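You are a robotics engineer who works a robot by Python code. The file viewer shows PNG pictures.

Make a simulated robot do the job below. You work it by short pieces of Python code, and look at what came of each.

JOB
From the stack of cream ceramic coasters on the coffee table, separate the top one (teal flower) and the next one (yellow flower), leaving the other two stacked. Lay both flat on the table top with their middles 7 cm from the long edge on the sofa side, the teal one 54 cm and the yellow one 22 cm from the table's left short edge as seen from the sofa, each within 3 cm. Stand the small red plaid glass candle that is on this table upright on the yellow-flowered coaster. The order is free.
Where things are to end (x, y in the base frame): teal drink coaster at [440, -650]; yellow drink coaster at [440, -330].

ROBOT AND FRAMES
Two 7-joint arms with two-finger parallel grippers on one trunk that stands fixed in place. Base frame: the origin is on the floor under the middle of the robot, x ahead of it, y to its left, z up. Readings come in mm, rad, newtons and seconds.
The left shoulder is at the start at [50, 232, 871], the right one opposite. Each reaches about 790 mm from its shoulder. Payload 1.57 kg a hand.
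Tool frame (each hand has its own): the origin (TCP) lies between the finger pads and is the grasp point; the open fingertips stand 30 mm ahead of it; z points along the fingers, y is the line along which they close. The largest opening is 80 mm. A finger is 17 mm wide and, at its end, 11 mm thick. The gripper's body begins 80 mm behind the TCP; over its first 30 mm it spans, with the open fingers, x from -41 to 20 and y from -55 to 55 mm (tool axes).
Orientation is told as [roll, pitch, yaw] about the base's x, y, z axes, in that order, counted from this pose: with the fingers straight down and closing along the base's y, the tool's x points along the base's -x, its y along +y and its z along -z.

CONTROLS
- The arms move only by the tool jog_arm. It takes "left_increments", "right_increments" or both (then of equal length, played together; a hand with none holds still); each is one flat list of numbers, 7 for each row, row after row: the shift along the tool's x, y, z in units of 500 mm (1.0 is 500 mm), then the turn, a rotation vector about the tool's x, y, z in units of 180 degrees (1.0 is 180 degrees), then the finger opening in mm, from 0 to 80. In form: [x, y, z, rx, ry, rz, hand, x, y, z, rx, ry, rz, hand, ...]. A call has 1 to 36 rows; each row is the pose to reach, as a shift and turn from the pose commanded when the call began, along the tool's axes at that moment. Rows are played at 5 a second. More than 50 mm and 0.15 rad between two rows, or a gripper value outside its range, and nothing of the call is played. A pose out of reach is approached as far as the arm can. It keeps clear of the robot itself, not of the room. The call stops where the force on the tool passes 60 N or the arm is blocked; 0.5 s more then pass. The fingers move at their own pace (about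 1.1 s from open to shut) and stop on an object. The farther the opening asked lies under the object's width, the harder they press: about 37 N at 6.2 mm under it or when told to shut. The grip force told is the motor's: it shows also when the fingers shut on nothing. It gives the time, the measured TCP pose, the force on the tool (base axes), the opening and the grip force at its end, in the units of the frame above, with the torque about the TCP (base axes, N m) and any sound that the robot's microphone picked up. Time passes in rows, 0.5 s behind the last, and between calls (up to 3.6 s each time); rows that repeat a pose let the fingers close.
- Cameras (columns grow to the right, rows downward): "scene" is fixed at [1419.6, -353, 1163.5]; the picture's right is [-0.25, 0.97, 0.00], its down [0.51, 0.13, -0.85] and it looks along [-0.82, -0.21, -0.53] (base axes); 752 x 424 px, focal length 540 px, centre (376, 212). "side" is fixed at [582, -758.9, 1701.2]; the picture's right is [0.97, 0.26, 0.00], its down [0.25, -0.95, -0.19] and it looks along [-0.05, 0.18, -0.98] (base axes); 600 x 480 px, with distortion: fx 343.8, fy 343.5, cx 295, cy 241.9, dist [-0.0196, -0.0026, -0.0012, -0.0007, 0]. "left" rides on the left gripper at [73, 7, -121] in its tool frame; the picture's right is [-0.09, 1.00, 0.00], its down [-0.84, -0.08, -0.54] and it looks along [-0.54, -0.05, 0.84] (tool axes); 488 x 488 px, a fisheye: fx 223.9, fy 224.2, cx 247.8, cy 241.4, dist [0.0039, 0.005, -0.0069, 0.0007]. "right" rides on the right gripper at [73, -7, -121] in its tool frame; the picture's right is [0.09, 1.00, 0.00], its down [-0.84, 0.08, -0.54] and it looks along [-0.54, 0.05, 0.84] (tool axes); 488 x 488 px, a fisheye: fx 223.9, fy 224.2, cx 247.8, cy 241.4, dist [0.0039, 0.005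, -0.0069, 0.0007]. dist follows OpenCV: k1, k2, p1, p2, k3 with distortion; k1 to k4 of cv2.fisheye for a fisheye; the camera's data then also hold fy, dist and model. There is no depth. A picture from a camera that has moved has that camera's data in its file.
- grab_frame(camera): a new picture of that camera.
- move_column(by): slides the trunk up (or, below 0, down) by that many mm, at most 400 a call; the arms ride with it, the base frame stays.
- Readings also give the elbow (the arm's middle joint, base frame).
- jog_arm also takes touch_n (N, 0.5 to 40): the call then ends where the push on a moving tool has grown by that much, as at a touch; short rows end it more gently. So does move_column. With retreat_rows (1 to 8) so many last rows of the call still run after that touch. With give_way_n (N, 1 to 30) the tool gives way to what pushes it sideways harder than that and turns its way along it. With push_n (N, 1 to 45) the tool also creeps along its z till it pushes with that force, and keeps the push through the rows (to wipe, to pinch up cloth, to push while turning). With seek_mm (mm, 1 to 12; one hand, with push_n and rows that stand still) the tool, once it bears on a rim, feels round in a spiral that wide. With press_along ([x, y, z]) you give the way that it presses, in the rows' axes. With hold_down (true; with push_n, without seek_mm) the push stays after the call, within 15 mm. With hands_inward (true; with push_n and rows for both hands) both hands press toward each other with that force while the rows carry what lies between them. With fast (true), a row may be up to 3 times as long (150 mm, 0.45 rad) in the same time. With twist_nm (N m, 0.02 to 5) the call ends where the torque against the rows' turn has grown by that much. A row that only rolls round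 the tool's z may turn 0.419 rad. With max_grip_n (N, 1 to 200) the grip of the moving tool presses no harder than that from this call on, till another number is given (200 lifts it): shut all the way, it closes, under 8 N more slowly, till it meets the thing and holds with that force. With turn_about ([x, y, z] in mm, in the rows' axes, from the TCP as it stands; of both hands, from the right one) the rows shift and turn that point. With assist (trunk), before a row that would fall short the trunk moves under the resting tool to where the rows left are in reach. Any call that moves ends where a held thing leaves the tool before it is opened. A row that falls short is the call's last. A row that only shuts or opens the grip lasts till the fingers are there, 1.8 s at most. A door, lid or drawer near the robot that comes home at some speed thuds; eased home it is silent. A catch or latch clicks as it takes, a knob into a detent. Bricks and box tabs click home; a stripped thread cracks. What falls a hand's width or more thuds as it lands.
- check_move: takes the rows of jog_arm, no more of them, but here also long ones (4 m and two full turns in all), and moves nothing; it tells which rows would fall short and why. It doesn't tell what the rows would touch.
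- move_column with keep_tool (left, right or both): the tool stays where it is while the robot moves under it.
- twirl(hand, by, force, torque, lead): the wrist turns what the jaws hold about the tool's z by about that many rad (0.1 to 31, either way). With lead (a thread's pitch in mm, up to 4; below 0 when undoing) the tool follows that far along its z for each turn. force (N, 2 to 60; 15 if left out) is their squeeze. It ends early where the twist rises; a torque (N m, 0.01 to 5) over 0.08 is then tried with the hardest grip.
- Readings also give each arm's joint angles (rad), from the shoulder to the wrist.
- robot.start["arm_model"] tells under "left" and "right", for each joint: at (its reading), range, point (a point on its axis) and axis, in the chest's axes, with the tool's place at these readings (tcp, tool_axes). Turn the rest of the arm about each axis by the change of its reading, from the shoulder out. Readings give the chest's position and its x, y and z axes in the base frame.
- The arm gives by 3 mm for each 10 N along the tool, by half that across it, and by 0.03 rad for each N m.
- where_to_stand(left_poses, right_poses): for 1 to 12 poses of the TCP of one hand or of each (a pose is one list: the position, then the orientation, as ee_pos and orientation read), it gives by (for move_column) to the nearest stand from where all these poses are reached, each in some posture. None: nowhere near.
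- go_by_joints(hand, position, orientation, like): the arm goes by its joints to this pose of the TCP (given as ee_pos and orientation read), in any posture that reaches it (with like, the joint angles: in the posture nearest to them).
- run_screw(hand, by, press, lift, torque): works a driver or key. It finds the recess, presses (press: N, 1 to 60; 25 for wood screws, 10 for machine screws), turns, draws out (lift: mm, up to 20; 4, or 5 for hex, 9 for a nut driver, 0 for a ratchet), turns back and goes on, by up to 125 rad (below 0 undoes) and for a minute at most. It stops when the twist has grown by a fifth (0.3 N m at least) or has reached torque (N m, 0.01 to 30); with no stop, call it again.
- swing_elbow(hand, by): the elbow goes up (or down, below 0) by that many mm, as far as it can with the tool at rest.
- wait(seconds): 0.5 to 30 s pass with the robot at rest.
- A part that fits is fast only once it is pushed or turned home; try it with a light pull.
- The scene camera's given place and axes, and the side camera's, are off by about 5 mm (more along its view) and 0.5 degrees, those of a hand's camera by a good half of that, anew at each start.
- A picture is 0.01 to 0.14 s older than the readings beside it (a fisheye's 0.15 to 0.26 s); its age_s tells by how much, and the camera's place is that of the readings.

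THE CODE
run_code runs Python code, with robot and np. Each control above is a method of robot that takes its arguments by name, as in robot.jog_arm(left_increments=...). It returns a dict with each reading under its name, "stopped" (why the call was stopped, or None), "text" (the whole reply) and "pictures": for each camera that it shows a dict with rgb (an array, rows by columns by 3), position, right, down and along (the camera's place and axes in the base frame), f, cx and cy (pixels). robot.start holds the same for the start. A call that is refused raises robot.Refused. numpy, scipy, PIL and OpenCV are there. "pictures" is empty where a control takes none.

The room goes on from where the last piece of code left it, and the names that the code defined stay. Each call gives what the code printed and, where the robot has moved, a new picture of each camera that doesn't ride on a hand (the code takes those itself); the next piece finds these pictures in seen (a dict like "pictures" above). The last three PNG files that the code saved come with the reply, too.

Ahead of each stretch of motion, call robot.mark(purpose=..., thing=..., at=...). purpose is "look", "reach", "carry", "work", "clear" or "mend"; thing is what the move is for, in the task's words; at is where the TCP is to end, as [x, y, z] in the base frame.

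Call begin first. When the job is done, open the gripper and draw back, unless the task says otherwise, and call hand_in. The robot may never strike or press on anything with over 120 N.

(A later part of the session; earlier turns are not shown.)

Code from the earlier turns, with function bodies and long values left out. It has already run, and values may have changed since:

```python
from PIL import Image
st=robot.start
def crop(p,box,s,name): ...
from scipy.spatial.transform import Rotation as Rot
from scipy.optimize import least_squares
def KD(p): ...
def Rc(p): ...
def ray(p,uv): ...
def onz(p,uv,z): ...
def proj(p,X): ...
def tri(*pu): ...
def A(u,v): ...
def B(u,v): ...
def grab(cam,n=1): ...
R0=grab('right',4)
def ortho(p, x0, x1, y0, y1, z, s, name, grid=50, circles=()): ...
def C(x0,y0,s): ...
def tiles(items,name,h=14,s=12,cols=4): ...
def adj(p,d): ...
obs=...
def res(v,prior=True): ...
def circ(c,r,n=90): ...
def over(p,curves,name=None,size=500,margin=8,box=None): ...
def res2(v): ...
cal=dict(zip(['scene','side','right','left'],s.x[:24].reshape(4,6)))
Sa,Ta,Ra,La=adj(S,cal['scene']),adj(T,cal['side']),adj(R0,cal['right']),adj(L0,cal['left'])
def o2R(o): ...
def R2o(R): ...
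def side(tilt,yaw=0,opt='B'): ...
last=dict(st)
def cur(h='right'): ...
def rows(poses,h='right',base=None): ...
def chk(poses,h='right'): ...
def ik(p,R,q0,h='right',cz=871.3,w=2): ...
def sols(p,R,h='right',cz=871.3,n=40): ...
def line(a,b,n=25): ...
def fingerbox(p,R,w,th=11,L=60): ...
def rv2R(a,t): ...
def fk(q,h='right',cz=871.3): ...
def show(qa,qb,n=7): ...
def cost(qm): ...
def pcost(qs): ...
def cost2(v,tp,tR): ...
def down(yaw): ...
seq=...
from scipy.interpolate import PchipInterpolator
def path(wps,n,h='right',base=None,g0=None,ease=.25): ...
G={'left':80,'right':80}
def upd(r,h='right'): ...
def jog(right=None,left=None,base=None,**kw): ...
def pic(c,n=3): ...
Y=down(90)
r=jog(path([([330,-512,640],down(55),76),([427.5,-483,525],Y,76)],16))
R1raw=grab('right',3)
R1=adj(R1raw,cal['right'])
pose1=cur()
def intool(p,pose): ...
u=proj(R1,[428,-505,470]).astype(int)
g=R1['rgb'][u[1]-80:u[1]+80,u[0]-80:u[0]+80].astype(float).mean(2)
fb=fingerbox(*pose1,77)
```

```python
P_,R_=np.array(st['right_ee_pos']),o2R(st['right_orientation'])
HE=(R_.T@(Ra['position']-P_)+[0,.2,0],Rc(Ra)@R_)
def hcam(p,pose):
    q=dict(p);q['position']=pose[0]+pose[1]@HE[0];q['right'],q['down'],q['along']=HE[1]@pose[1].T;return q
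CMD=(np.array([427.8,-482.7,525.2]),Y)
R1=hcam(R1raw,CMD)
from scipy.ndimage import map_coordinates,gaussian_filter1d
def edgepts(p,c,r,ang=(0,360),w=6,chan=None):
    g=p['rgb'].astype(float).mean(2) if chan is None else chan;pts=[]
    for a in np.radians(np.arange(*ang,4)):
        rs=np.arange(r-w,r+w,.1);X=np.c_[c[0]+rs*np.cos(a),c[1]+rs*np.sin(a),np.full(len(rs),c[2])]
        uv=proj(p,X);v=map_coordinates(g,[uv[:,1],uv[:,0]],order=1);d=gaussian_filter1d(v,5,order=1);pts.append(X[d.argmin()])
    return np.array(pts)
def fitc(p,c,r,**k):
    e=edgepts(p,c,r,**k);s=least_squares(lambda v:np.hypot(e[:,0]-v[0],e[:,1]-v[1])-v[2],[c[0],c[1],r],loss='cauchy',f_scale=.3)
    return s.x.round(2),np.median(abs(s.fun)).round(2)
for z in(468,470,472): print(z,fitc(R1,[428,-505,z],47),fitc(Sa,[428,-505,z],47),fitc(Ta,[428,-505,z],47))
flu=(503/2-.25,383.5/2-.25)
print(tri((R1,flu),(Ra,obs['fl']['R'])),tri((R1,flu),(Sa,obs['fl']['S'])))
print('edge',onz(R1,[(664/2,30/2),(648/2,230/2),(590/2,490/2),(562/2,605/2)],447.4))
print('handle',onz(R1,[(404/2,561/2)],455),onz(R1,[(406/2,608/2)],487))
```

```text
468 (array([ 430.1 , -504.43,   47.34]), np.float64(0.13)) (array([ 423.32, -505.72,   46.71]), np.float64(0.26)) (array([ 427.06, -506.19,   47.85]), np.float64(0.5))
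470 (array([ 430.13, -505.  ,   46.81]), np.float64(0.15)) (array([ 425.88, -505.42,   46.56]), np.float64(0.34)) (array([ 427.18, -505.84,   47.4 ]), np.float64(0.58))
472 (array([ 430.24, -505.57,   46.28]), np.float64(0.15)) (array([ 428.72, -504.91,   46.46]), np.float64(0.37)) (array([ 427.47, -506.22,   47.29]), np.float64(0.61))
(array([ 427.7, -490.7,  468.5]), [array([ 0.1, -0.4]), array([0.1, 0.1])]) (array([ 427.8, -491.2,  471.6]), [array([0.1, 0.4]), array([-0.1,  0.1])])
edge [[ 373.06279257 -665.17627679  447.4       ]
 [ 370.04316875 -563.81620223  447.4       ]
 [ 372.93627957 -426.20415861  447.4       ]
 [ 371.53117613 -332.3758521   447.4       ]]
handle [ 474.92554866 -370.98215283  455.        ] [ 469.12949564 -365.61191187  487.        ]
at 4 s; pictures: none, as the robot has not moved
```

```python
def go(wps,n,ease=.25,**kw):
    global CMD
    ps=path(wps,n,base=CMD,ease=ease);r=jog(ps,base=CMD,**kw)
    CMD=(ps[-1][0],ps[-1][1]) if not r['stopped'] else cur()
    return r
def camtcp(p): 
    R=cur()[1];return (p['position']-R@np.array([73.4,-6.8,-121.1])).round(1)
ps=path([([430,-483,505],Y,76)],5,base=CMD,ease=0)+[(np.array([430,-483,z]),Y,76) for z in np.arange(504.3,495,-.7)]
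r=jog(ps,base=CMD,touch_n=2.5);print(r['text'])
R2raw=grab('right',3);print(camtcp(R2raw))
crop(R2raw,(124,100,374,350),4,'a.png')
S2=pic('scene');crop(S2,(395,215,465,275),14,'b.png')
```

```text
t 6.0 stopped stopped in row 9 (right hand): the force on the tool changed by as much as was asked; the commanded pose now lies on the row's line, as far along as the tool got | [430.1, -482.5, 503.4] [0.001, 0.001, 1.566] F [-0.5, 1.2, 0.4] T [0.01, -0.03, -0.01] w 77.0 gf 0.0 chest [-0.1, -0.5, 871.3]
time: 6.0
left_ee_pos: [343.9, -43.8, 796.6]
left_orientation: [0.0, 0.0, 0.001]
left_contact_force: [0.2, 0.0, 0.4]
left_ft_torque: [-0.04, 0.05, 0.05]
left_gripper_width: 79.8
left_grasp_force: 0.1
left_joint angles: [1.588, 0.002, -1.129, 1.634, 1.62, -2.011, 1.646]
left_elbow: [343.6, 216.3, 881.9]
right_ee_pos: [430.1, -482.5, 503.4]
right_orientation: [0.001, 0.001, 1.566]
right_contact_force: [-0.5, 1.2, 0.4]
right_ft_torque: [0.01, -0.03, -0.01]
right_gripper_width: 77.0
right_grasp_force: 0.0
right_joint angles: [1.244, -0.098, 1.662, 1.321, 1.859, 1.377, 0.311]
right_elbow: [329.3, -224.2, 773.7]
right joints allow a turn about the tool's z of: [2.618, -3.665]
trunk travel left (down, up): [-39.0, 403.0]
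chest position: [-0.1, -0.5, 871.3]
chest axes: [[1.0, 0.0, 0.0001], [0.0, 1.0, 0.0], [-0.0001, 0.0, 1.0]]
stopped in row 9 (right hand): the force on the tool changed by as much as was asked; the commanded pose now lies on the row's line, as far along as the tool got
[ 429.1 -482.7  501.5]
at 6 s; pictures: scene, side, a.png, b.png
```

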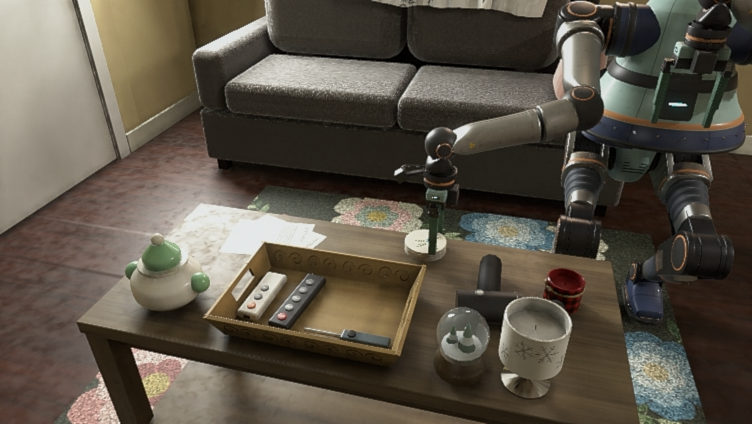

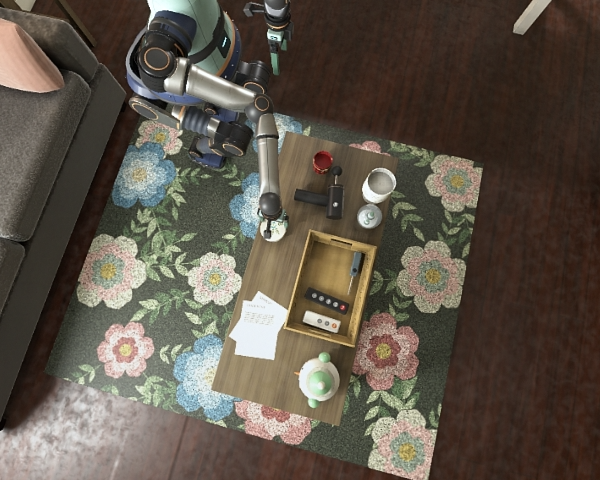

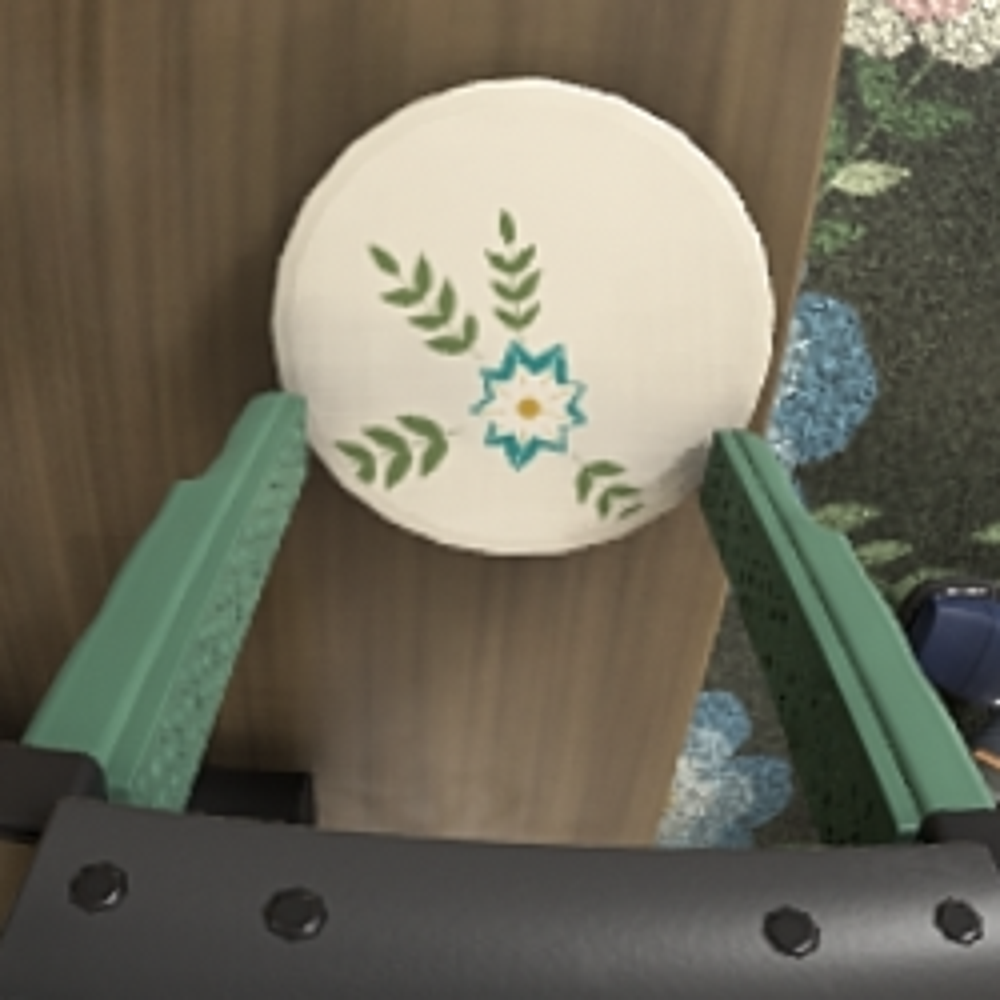

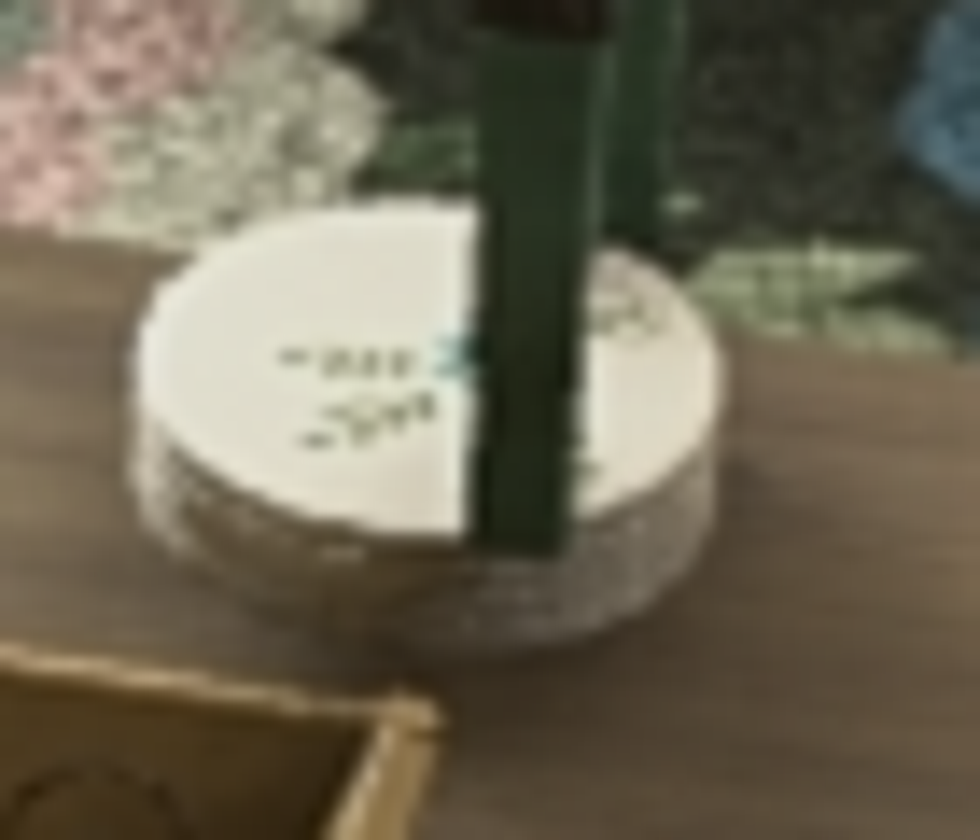

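```python
CMD=(np.array([430,-483,503.0]),Y)
R2=hcam(R2raw,CMD)
for z in(469,471,473): print(z,fitc(R2,[430,-505,z],47),fitc(R1,[430,-505,z],47),fitc(S2,[428,-505,z],47))
a=over(S2,fingerbox(*CMD,77)+[circ([430,-505,473],46.6),circ([430,-505,449],46.6)],size=900,box=(395,215,465,275))
Image.fromarray(a).save('a.png')
over(R2,fingerbox(*CMD,77)+[circ([430,-505,473],46.6)],'b.png',size=1000,box=(150,100,350,300))
```

```text
469 (array([ 429.04, -505.12,   46.85]), np.float64(0.13)) (array([ 430.13, -504.74,   47.06]), np.float64(0.13)) (array([ 424.  , -505.84,   46.69]), np.float64(0.43))
471 (array([ 429.17, -505.8 ,   46.26]), np.float64(0.17)) (array([ 430.21, -505.29,   46.53]), np.float64(0.15)) (array([ 426.91, -505.34,   46.54]), np.float64(0.5))
473 (array([ 429.29, -506.41,   45.67]), np.float64(0.15)) (array([ 430.27, -505.85,   45.99]), np.float64(0.15)) (array([ 429.91, -504.88,   46.3 ]), np.float64(0.5))
at 6 s; pictures: a.png, b.png
```

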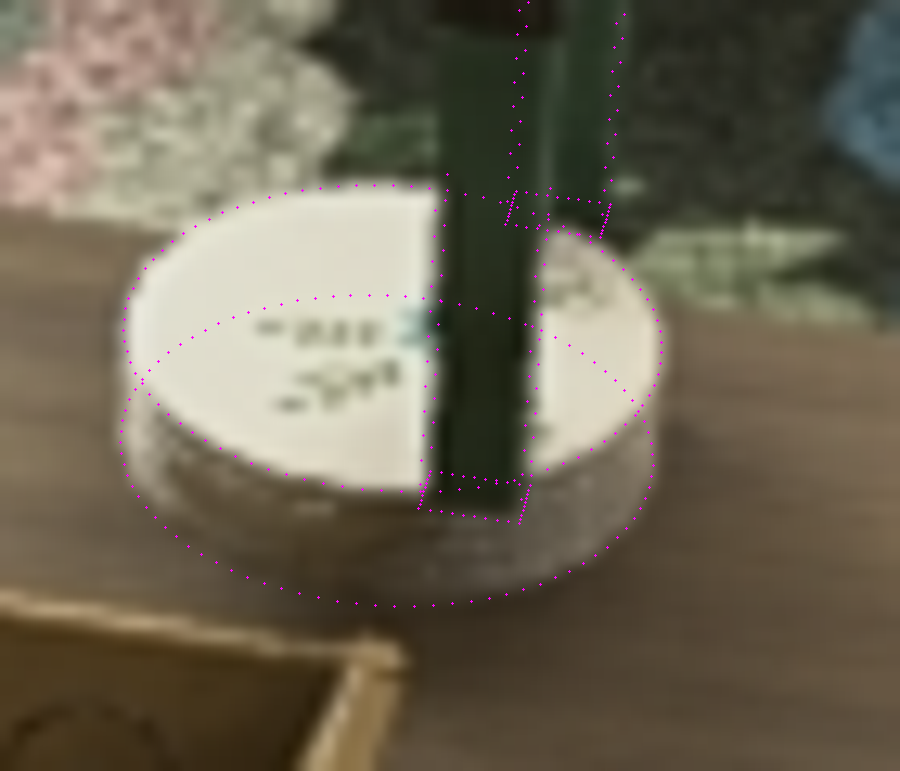

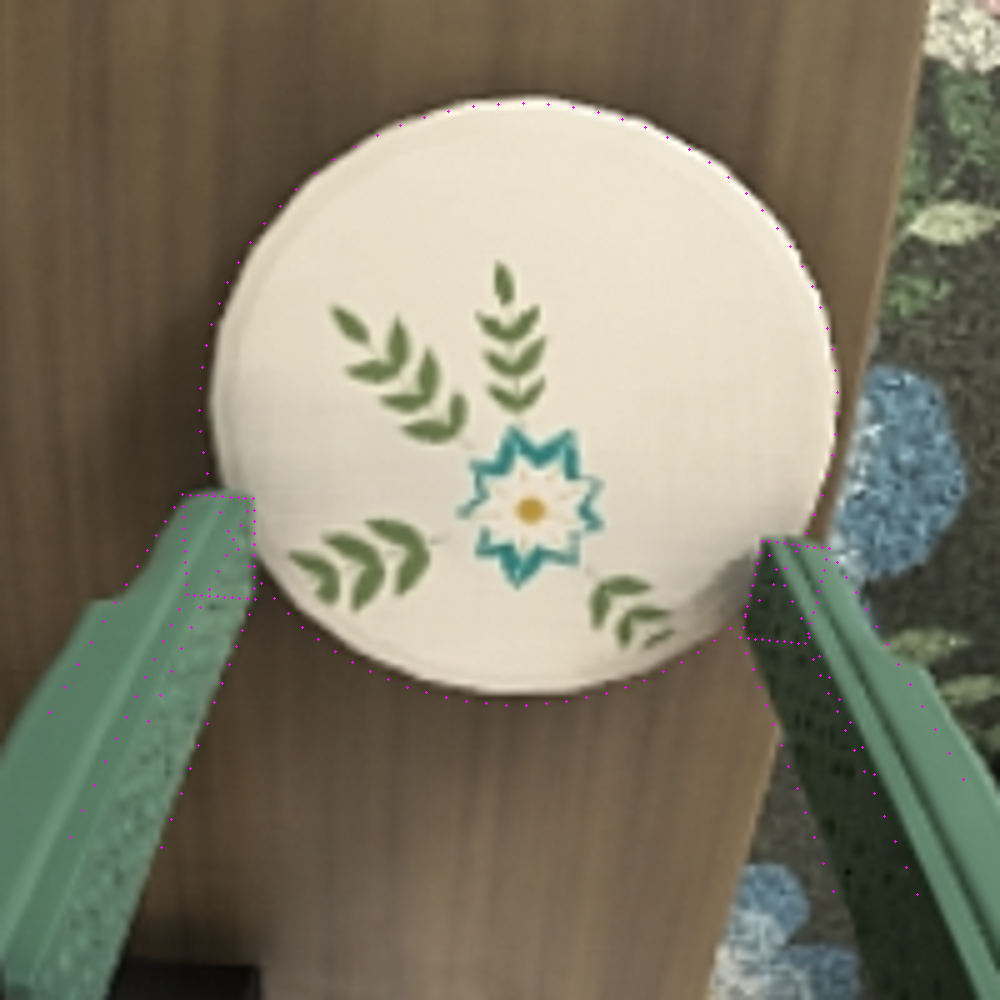

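```python
r=jog([(np.array([430,-483,502.0]),Y,76)]*3,base=CMD);CMD=(np.array([430,-483,502.0]),Y)
print([l for l in r['text'].split('\n') if 'force' in l])
R3raw=grab('right',3);print(camtcp(R3raw));print(fitc(hcam(R3raw,CMD),[430,-505,473],46))
```

```text
t 6.7 stopped None | [430.1, -482.5, 503.3] [0.0, 0.001, 1.566] F [0.7, 0.8, 2.4] T [0.0, -0.01, 0.04] w 76.9 gf 0.0 chest [-0.2, -0.4, 871.3]
['left_contact_force: [-0.5, 0.5, 0.2]', 'left_mean force: [0.19, -0.72, 0.05]', 'left_grasp_force: 0.0', 'right_contact_force: [0.7, 0.8, 2.4]', 'right_mean force: [-0.75, 0.25, 2.6]', 'right_grasp_force: 0.0']
[ 429.3 -482.7  501.4]
(array([ 429.31, -506.73,   45.37]), np.float64(0.16))
at 7 s; pictures: scene, side
```

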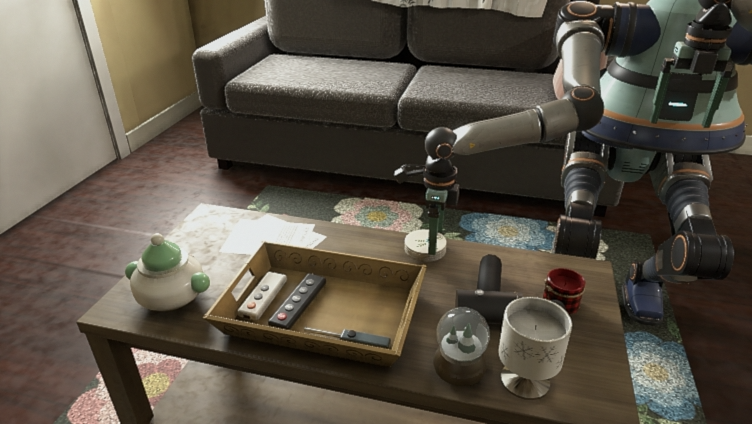

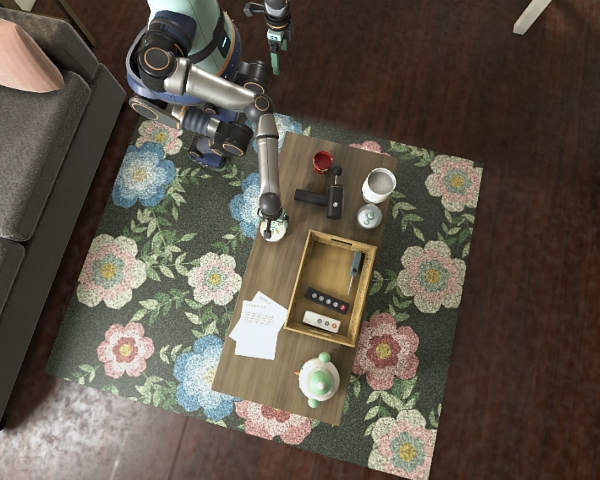

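```python
ZT=502.8
robot.mark(purpose='reach',thing='teal flower coaster',at=[429.3,-463,ZT-3.5])
ps=[(np.array(p),Y,g) for p,g in[([430,-482.5,505],76),([429.8,-477,507],76),([429.5,-469,507],72),([429.3,-463,505.5],72),([429.3,-462,502],72),([429.3,-463,ZT-3.5],72)]]
r=jog(ps,base=CMD);CMD=(ps[-1][0],Y)
print(fitc(hcam(grab('right',2),CMD),[430,-505,472.8],46))
if abs(r['right_contact_force'][2])<3:
    robot.mark(purpose='work',thing='teal flower coaster',at=[440,-611,480])
    r=go([([430,-488,ZT-3.5],Y,72)],6,ease=.2,touch_n=7)
R4=hcam(grab('right',3),CMD);print(camtcp(grab('right')));print(fitc(R4,[430,-524,472.8],46))
crop(R4,(124,100,374,350),4,'a.png')
S2=pic('scene');crop(S2,(375,210,465,275),12,'b.png')
```

```text
t 8.2 stopped None | [427.7, -463.9, 498.9] [0.0, -0.001, 1.574] F [-0.6, 0.3, -1.1] T [0.01, -0.01, 0.0] w 72.0 gf 0.0 chest [-0.1, -0.5, 871.3]
(array([ 429.27, -506.58,   45.12]), np.float64(0.11))
t 9.8 stopped None | [430.8, -487.6, 499.8] [0.002, -0.001, 1.576] F [0.4, 0.5, 0.2] T [0.03, 0.02, -0.03] w 72.0 gf 0.0 chest [-0.1, -0.5, 871.3]
[ 429.2 -488.1  498.3]
(array([ 430.04, -526.85,   45.65]), np.float64(0.11))
at 10 s; pictures: scene, side, a.png, b.png
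```

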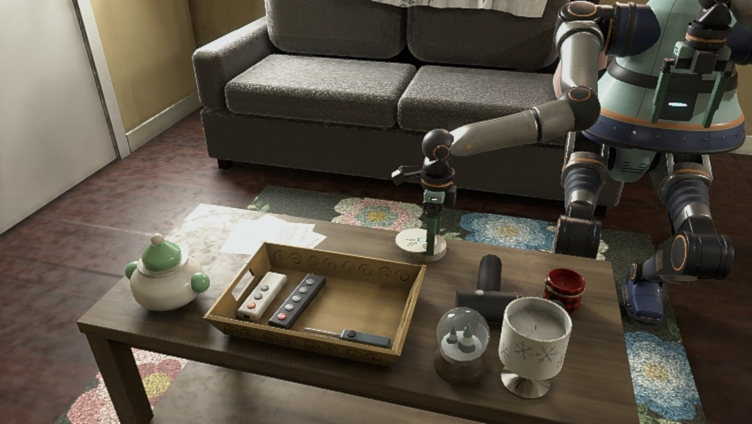

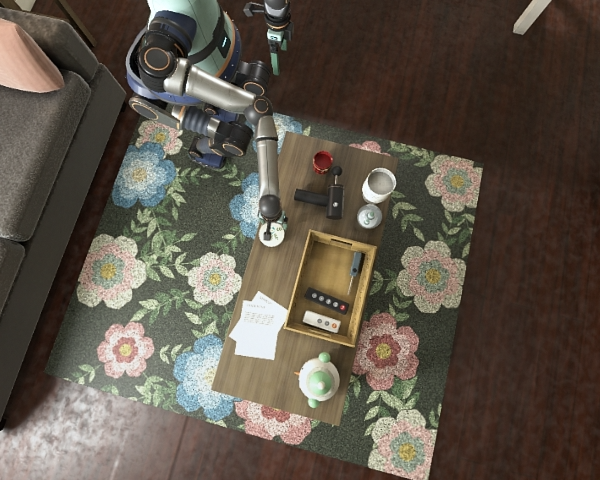

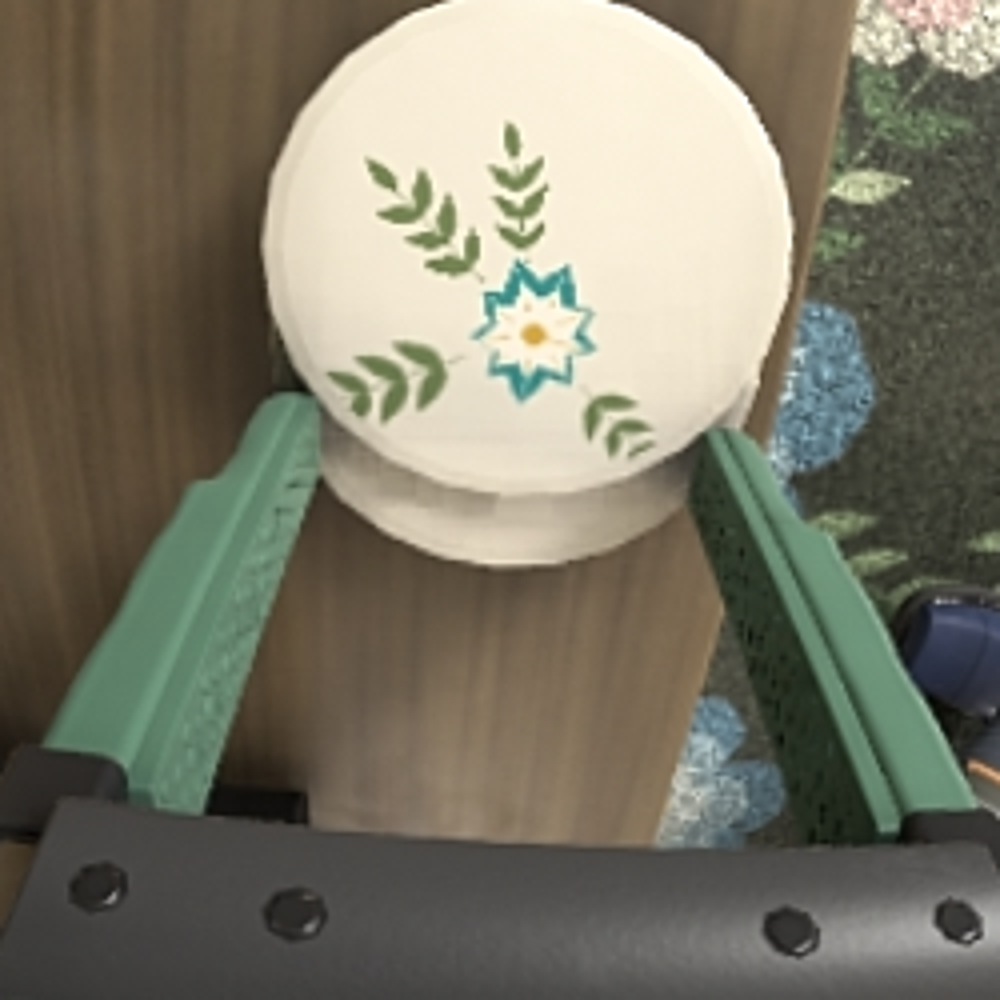

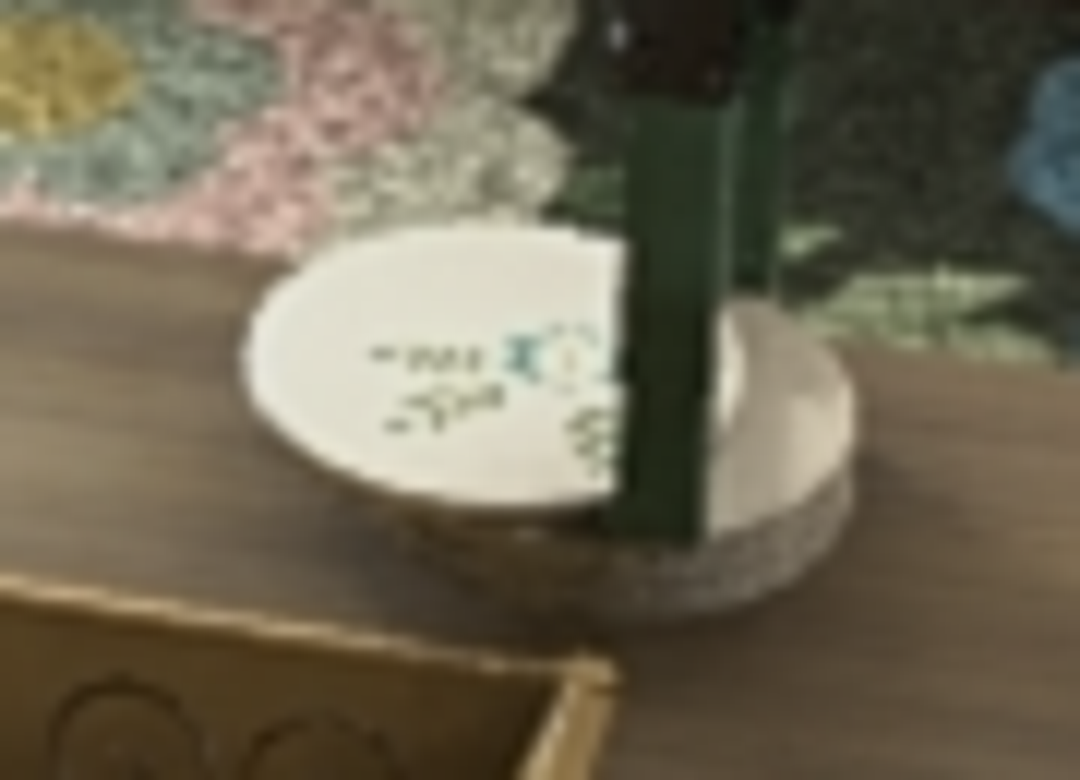

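```python
e=edgepts(R4,[431,-505,466.8],45.7,ang=(45,135));s_=least_squares(lambda v:np.hypot(e[:,0]-v[0],e[:,1]-v[1])-45.6,[431,-505],loss='cauchy',f_scale=.3);print('second',s_.x)
r=go([([431.5,-546,ZT-4.0],Y,72)],14,ease=.12,touch_n=7)
R5=hcam(grab('right',3),CMD)
crop(R5,(100,80,400,380),3,'a.png')
S2=pic('scene');crop(S2,(355,205,465,275),11,'b.png')
```

```text
second [ 430.1473248 -506.7984268]
t 13.1 stopped None | [431.2, -545.7, 499.2] [0.002, -0.001, 1.574] F [-0.4, 0.3, 0.0] T [0.03, -0.01, -0.02] w 72.0 gf 0.0 chest [-0.1, -0.5, 871.3]
at 13 s; pictures: scene, side, a.png, b.png
```

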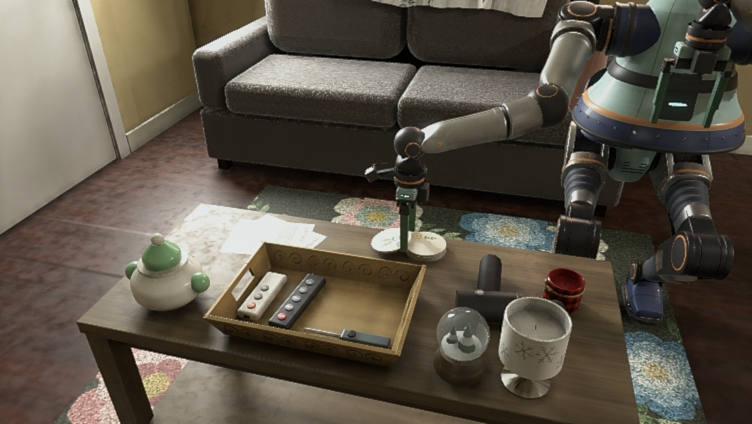

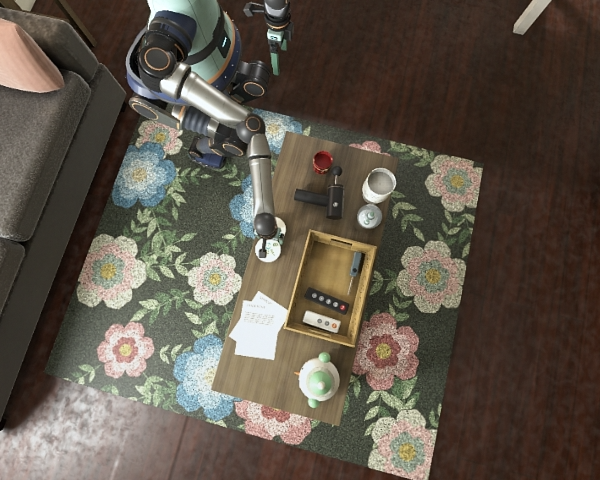

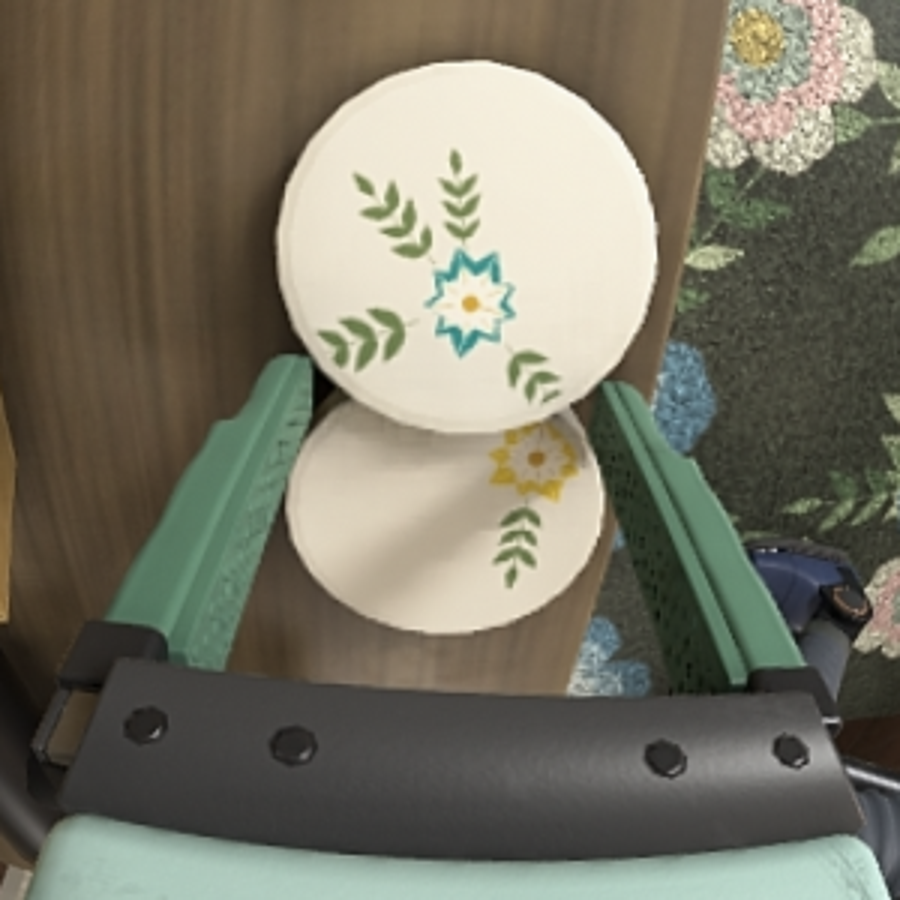

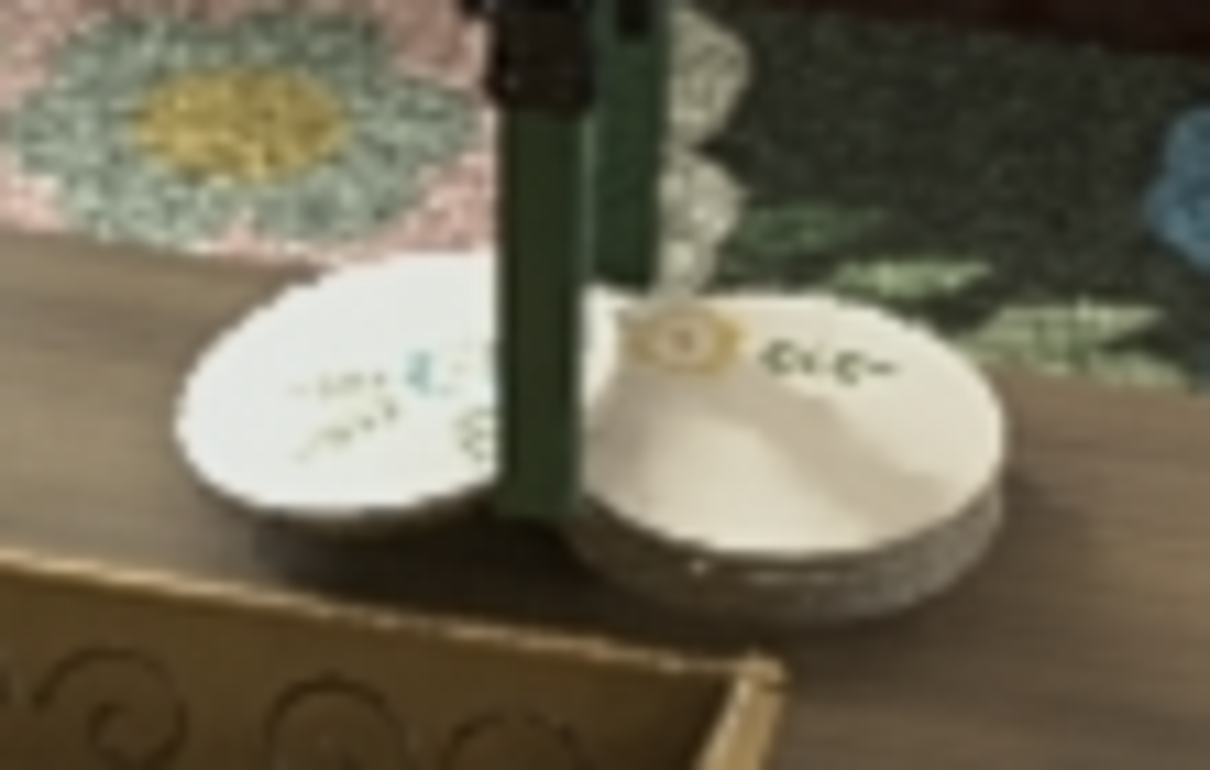

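```python
for z in(465.8,466.8,467.8): print(z,fitc(R5,[430,-507,z],45.6,ang=(-10,190)),fitc(S2,[430,-506,z],46.3,ang=(-30,200)))
chk([([432,-552,492],Y,72),([433,-562,481.5],Y,72),([440,-609,481.5],Y,72),([438,-595,490],Y,72)])
# stack height from first pictures
Image.fromarray(np.hstack([over(S2,[circ([430,-506,466.8],46),circ([430,-506,448.8],46)],size=700),over(Ra,[circ([429.5,-505,470],46),circ([429.5,-505,446],46)],size=700)])).save('a.png')
```

```text
465.8 (array([ 430.11, -506.62,   46.08]), np.float64(0.13)) (array([ 428.52, -505.12,   46.38]), np.float64(0.44))
466.8 (array([ 430.2 , -507.36,   45.78]), np.float64(0.13)) (array([ 429.91, -504.81,   46.21]), np.float64(0.33))
467.8 (array([ 430.31, -508.08,   45.49]), np.float64(0.13)) (array([ 431.31, -504.68,   46.16]), np.float64(0.37))
every row is in reach
at 13 s; pictures: scene, side, a.png
```

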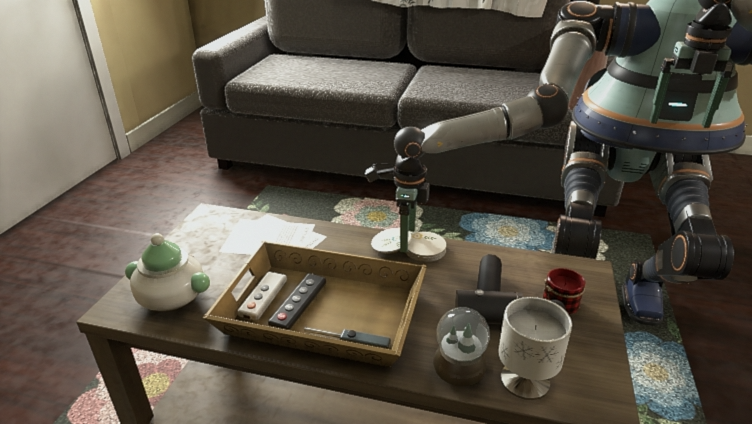

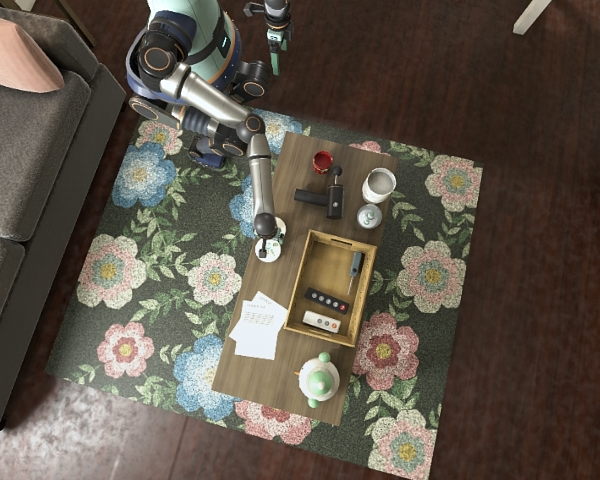

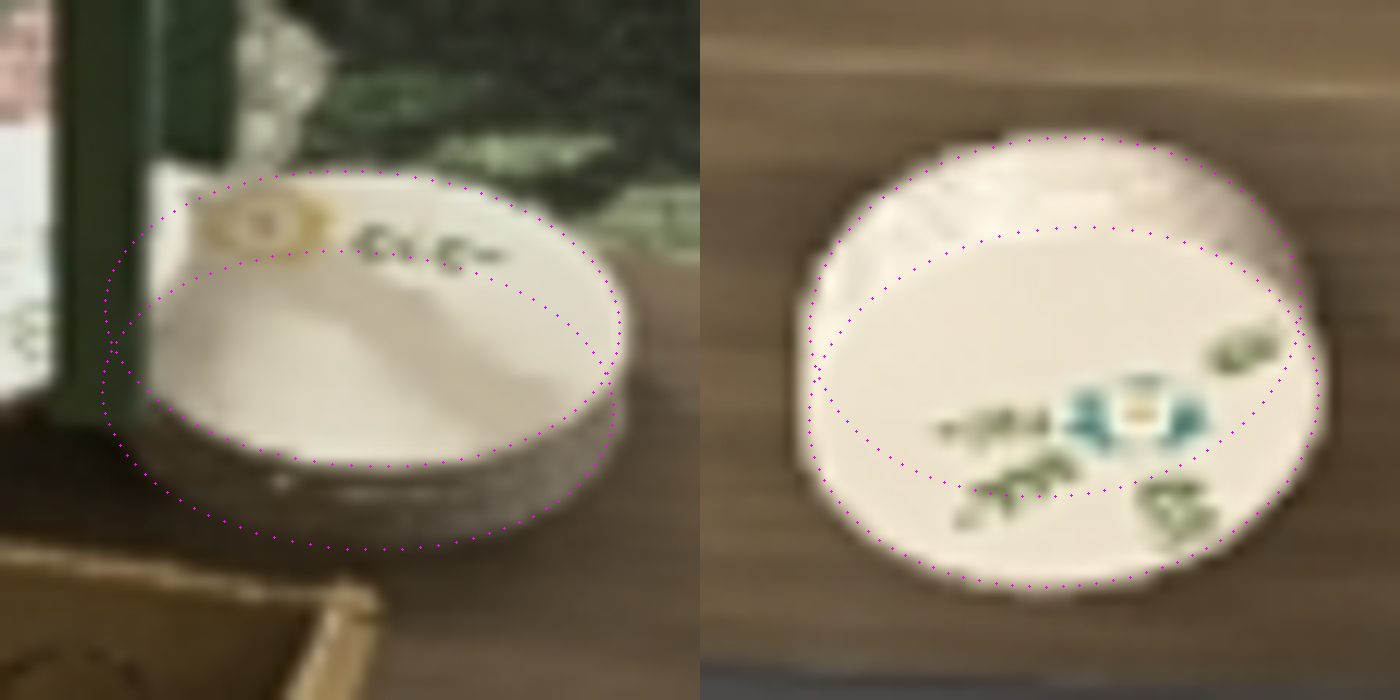

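```python
robot.mark(purpose='work',thing='teal flower coaster',at=[440,-609,481.3])
r=go([([431.6,-550,496.5],Y,72),([432,-556,488],Y,72),([433,-564,481.3],Y,72),([440.5,-609,481.3],Y,72)],17,ease=.1,touch_n=7)
print([l for l in r['text'].split('\n') if not l.startswith(('left','right','chest'))])
R6=hcam(grab('right',3),CMD);print(camtcp(grab('right')))
for z in (453.8,454.8,455.8): print(z,fitc(R6,[CMD[0][0],CMD[0][1]-39,z],45.6))
print(fitc(R6,[430,-507,466.8],45.6,ang=(180,360)))
crop(R6,(70,50,430,410),3,'a.png')
S2=pic('scene');crop(S2,(325,205,465,275),9,'b.png')
```

```text
t 16.8 stopped None | [441.0, -609.8, 481.3] [0.002, -0.001, 1.574] F [-1.1, -0.4, 0.1] T [0.0, 0.03, 0.03] w 72.0 gf 0.4 chest [-0.1, -0.5, 871.3]
['time: 16.8', 'trunk travel left (down, up): [-39.0, 403.0]']
[ 441.1 -608.8  481.3]
453.8 (array([ 440.42, -647.57,   45.89]), np.float64(0.11))
454.8 (array([ 440.48, -647.81,   45.59]), np.float64(0.1))
455.8 (array([ 440.54, -648.04,   45.29]), np.float64(0.11))
(array([ 430.06, -510.77,   45.79]), np.float64(0.24))
at 17 s; pictures: scene, side, a.png, b.png
```

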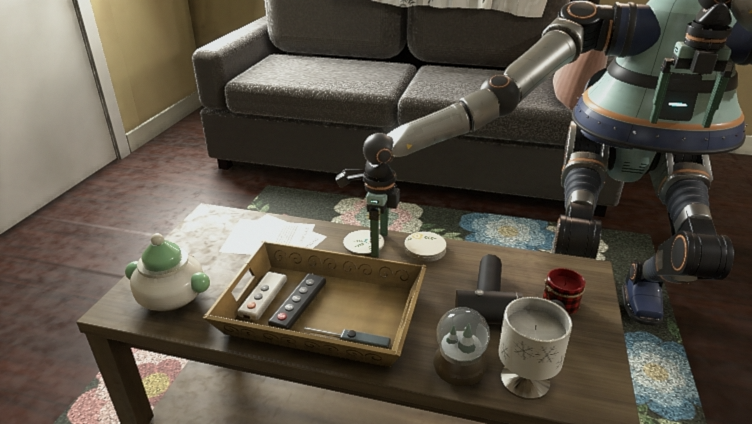

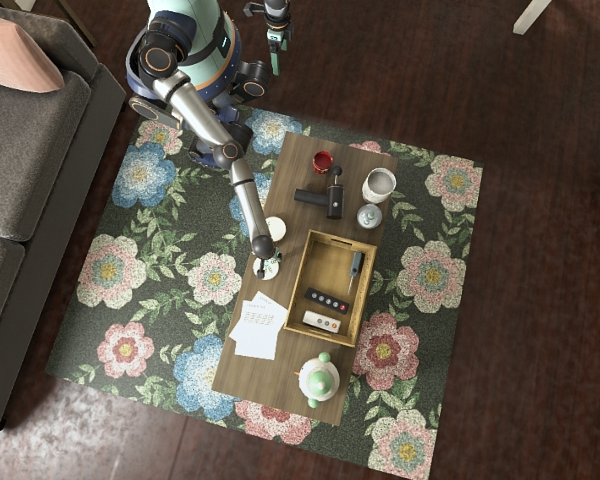

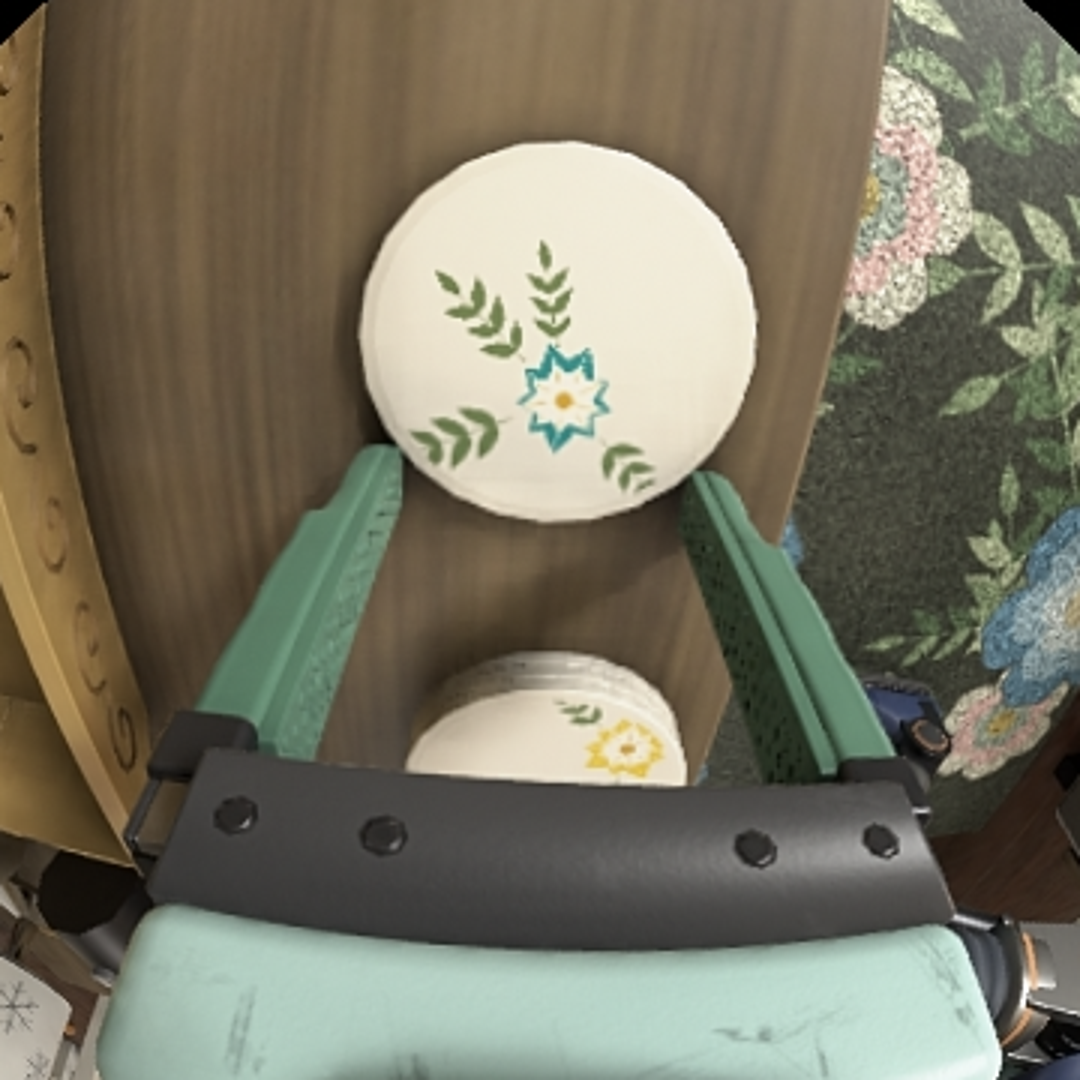

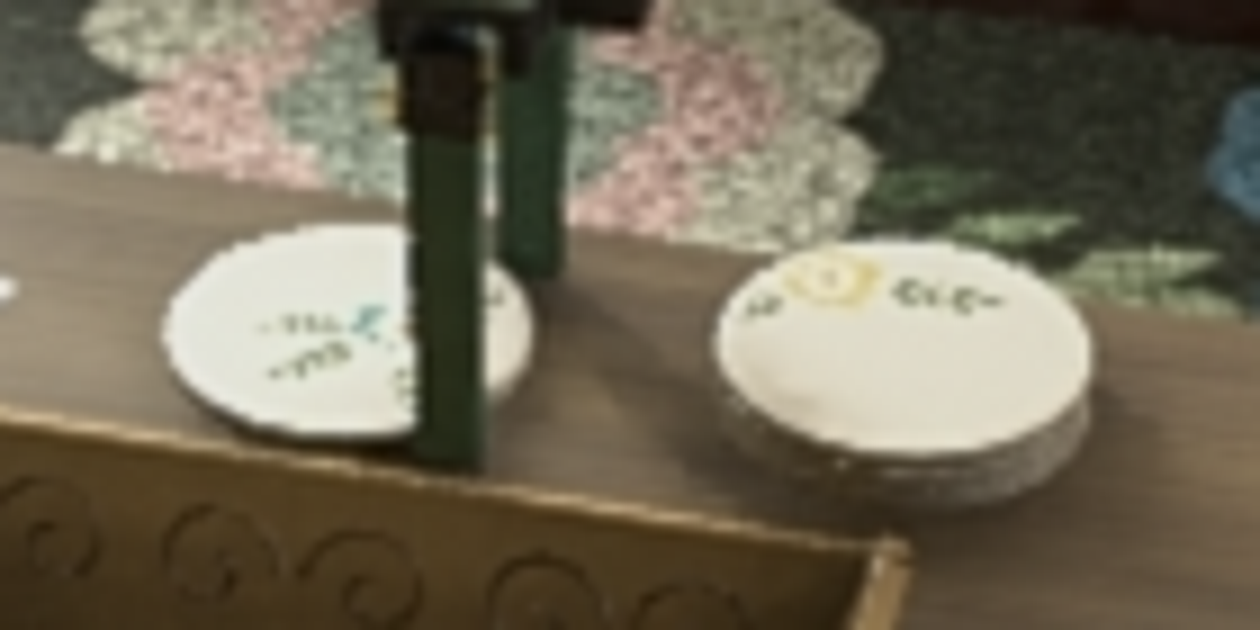

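```python
def cylx(x0,x1,y,z,r):
    a=np.linspace(0,2*np.pi,50)
    return [np.c_[np.full(50,x),y+r*np.cos(a),z+r*np.sin(a)] for x in(x0,x1)]
cy=cylx(471,540,-359,469,22)
Image.fromarray(np.vstack([np.hstack([over(p,cy,size=550,margin=14) for p in pp]) for pp in((Sa,Ta),(R1,La))])).save('a.png')
ortho(Ta,350,650,-450,-150,469,3.5,'b.png',grid=20,circles=[(430,-316,46),(440,-330,30)])
```

```text
at 17 s; pictures: a.png, b.png
```

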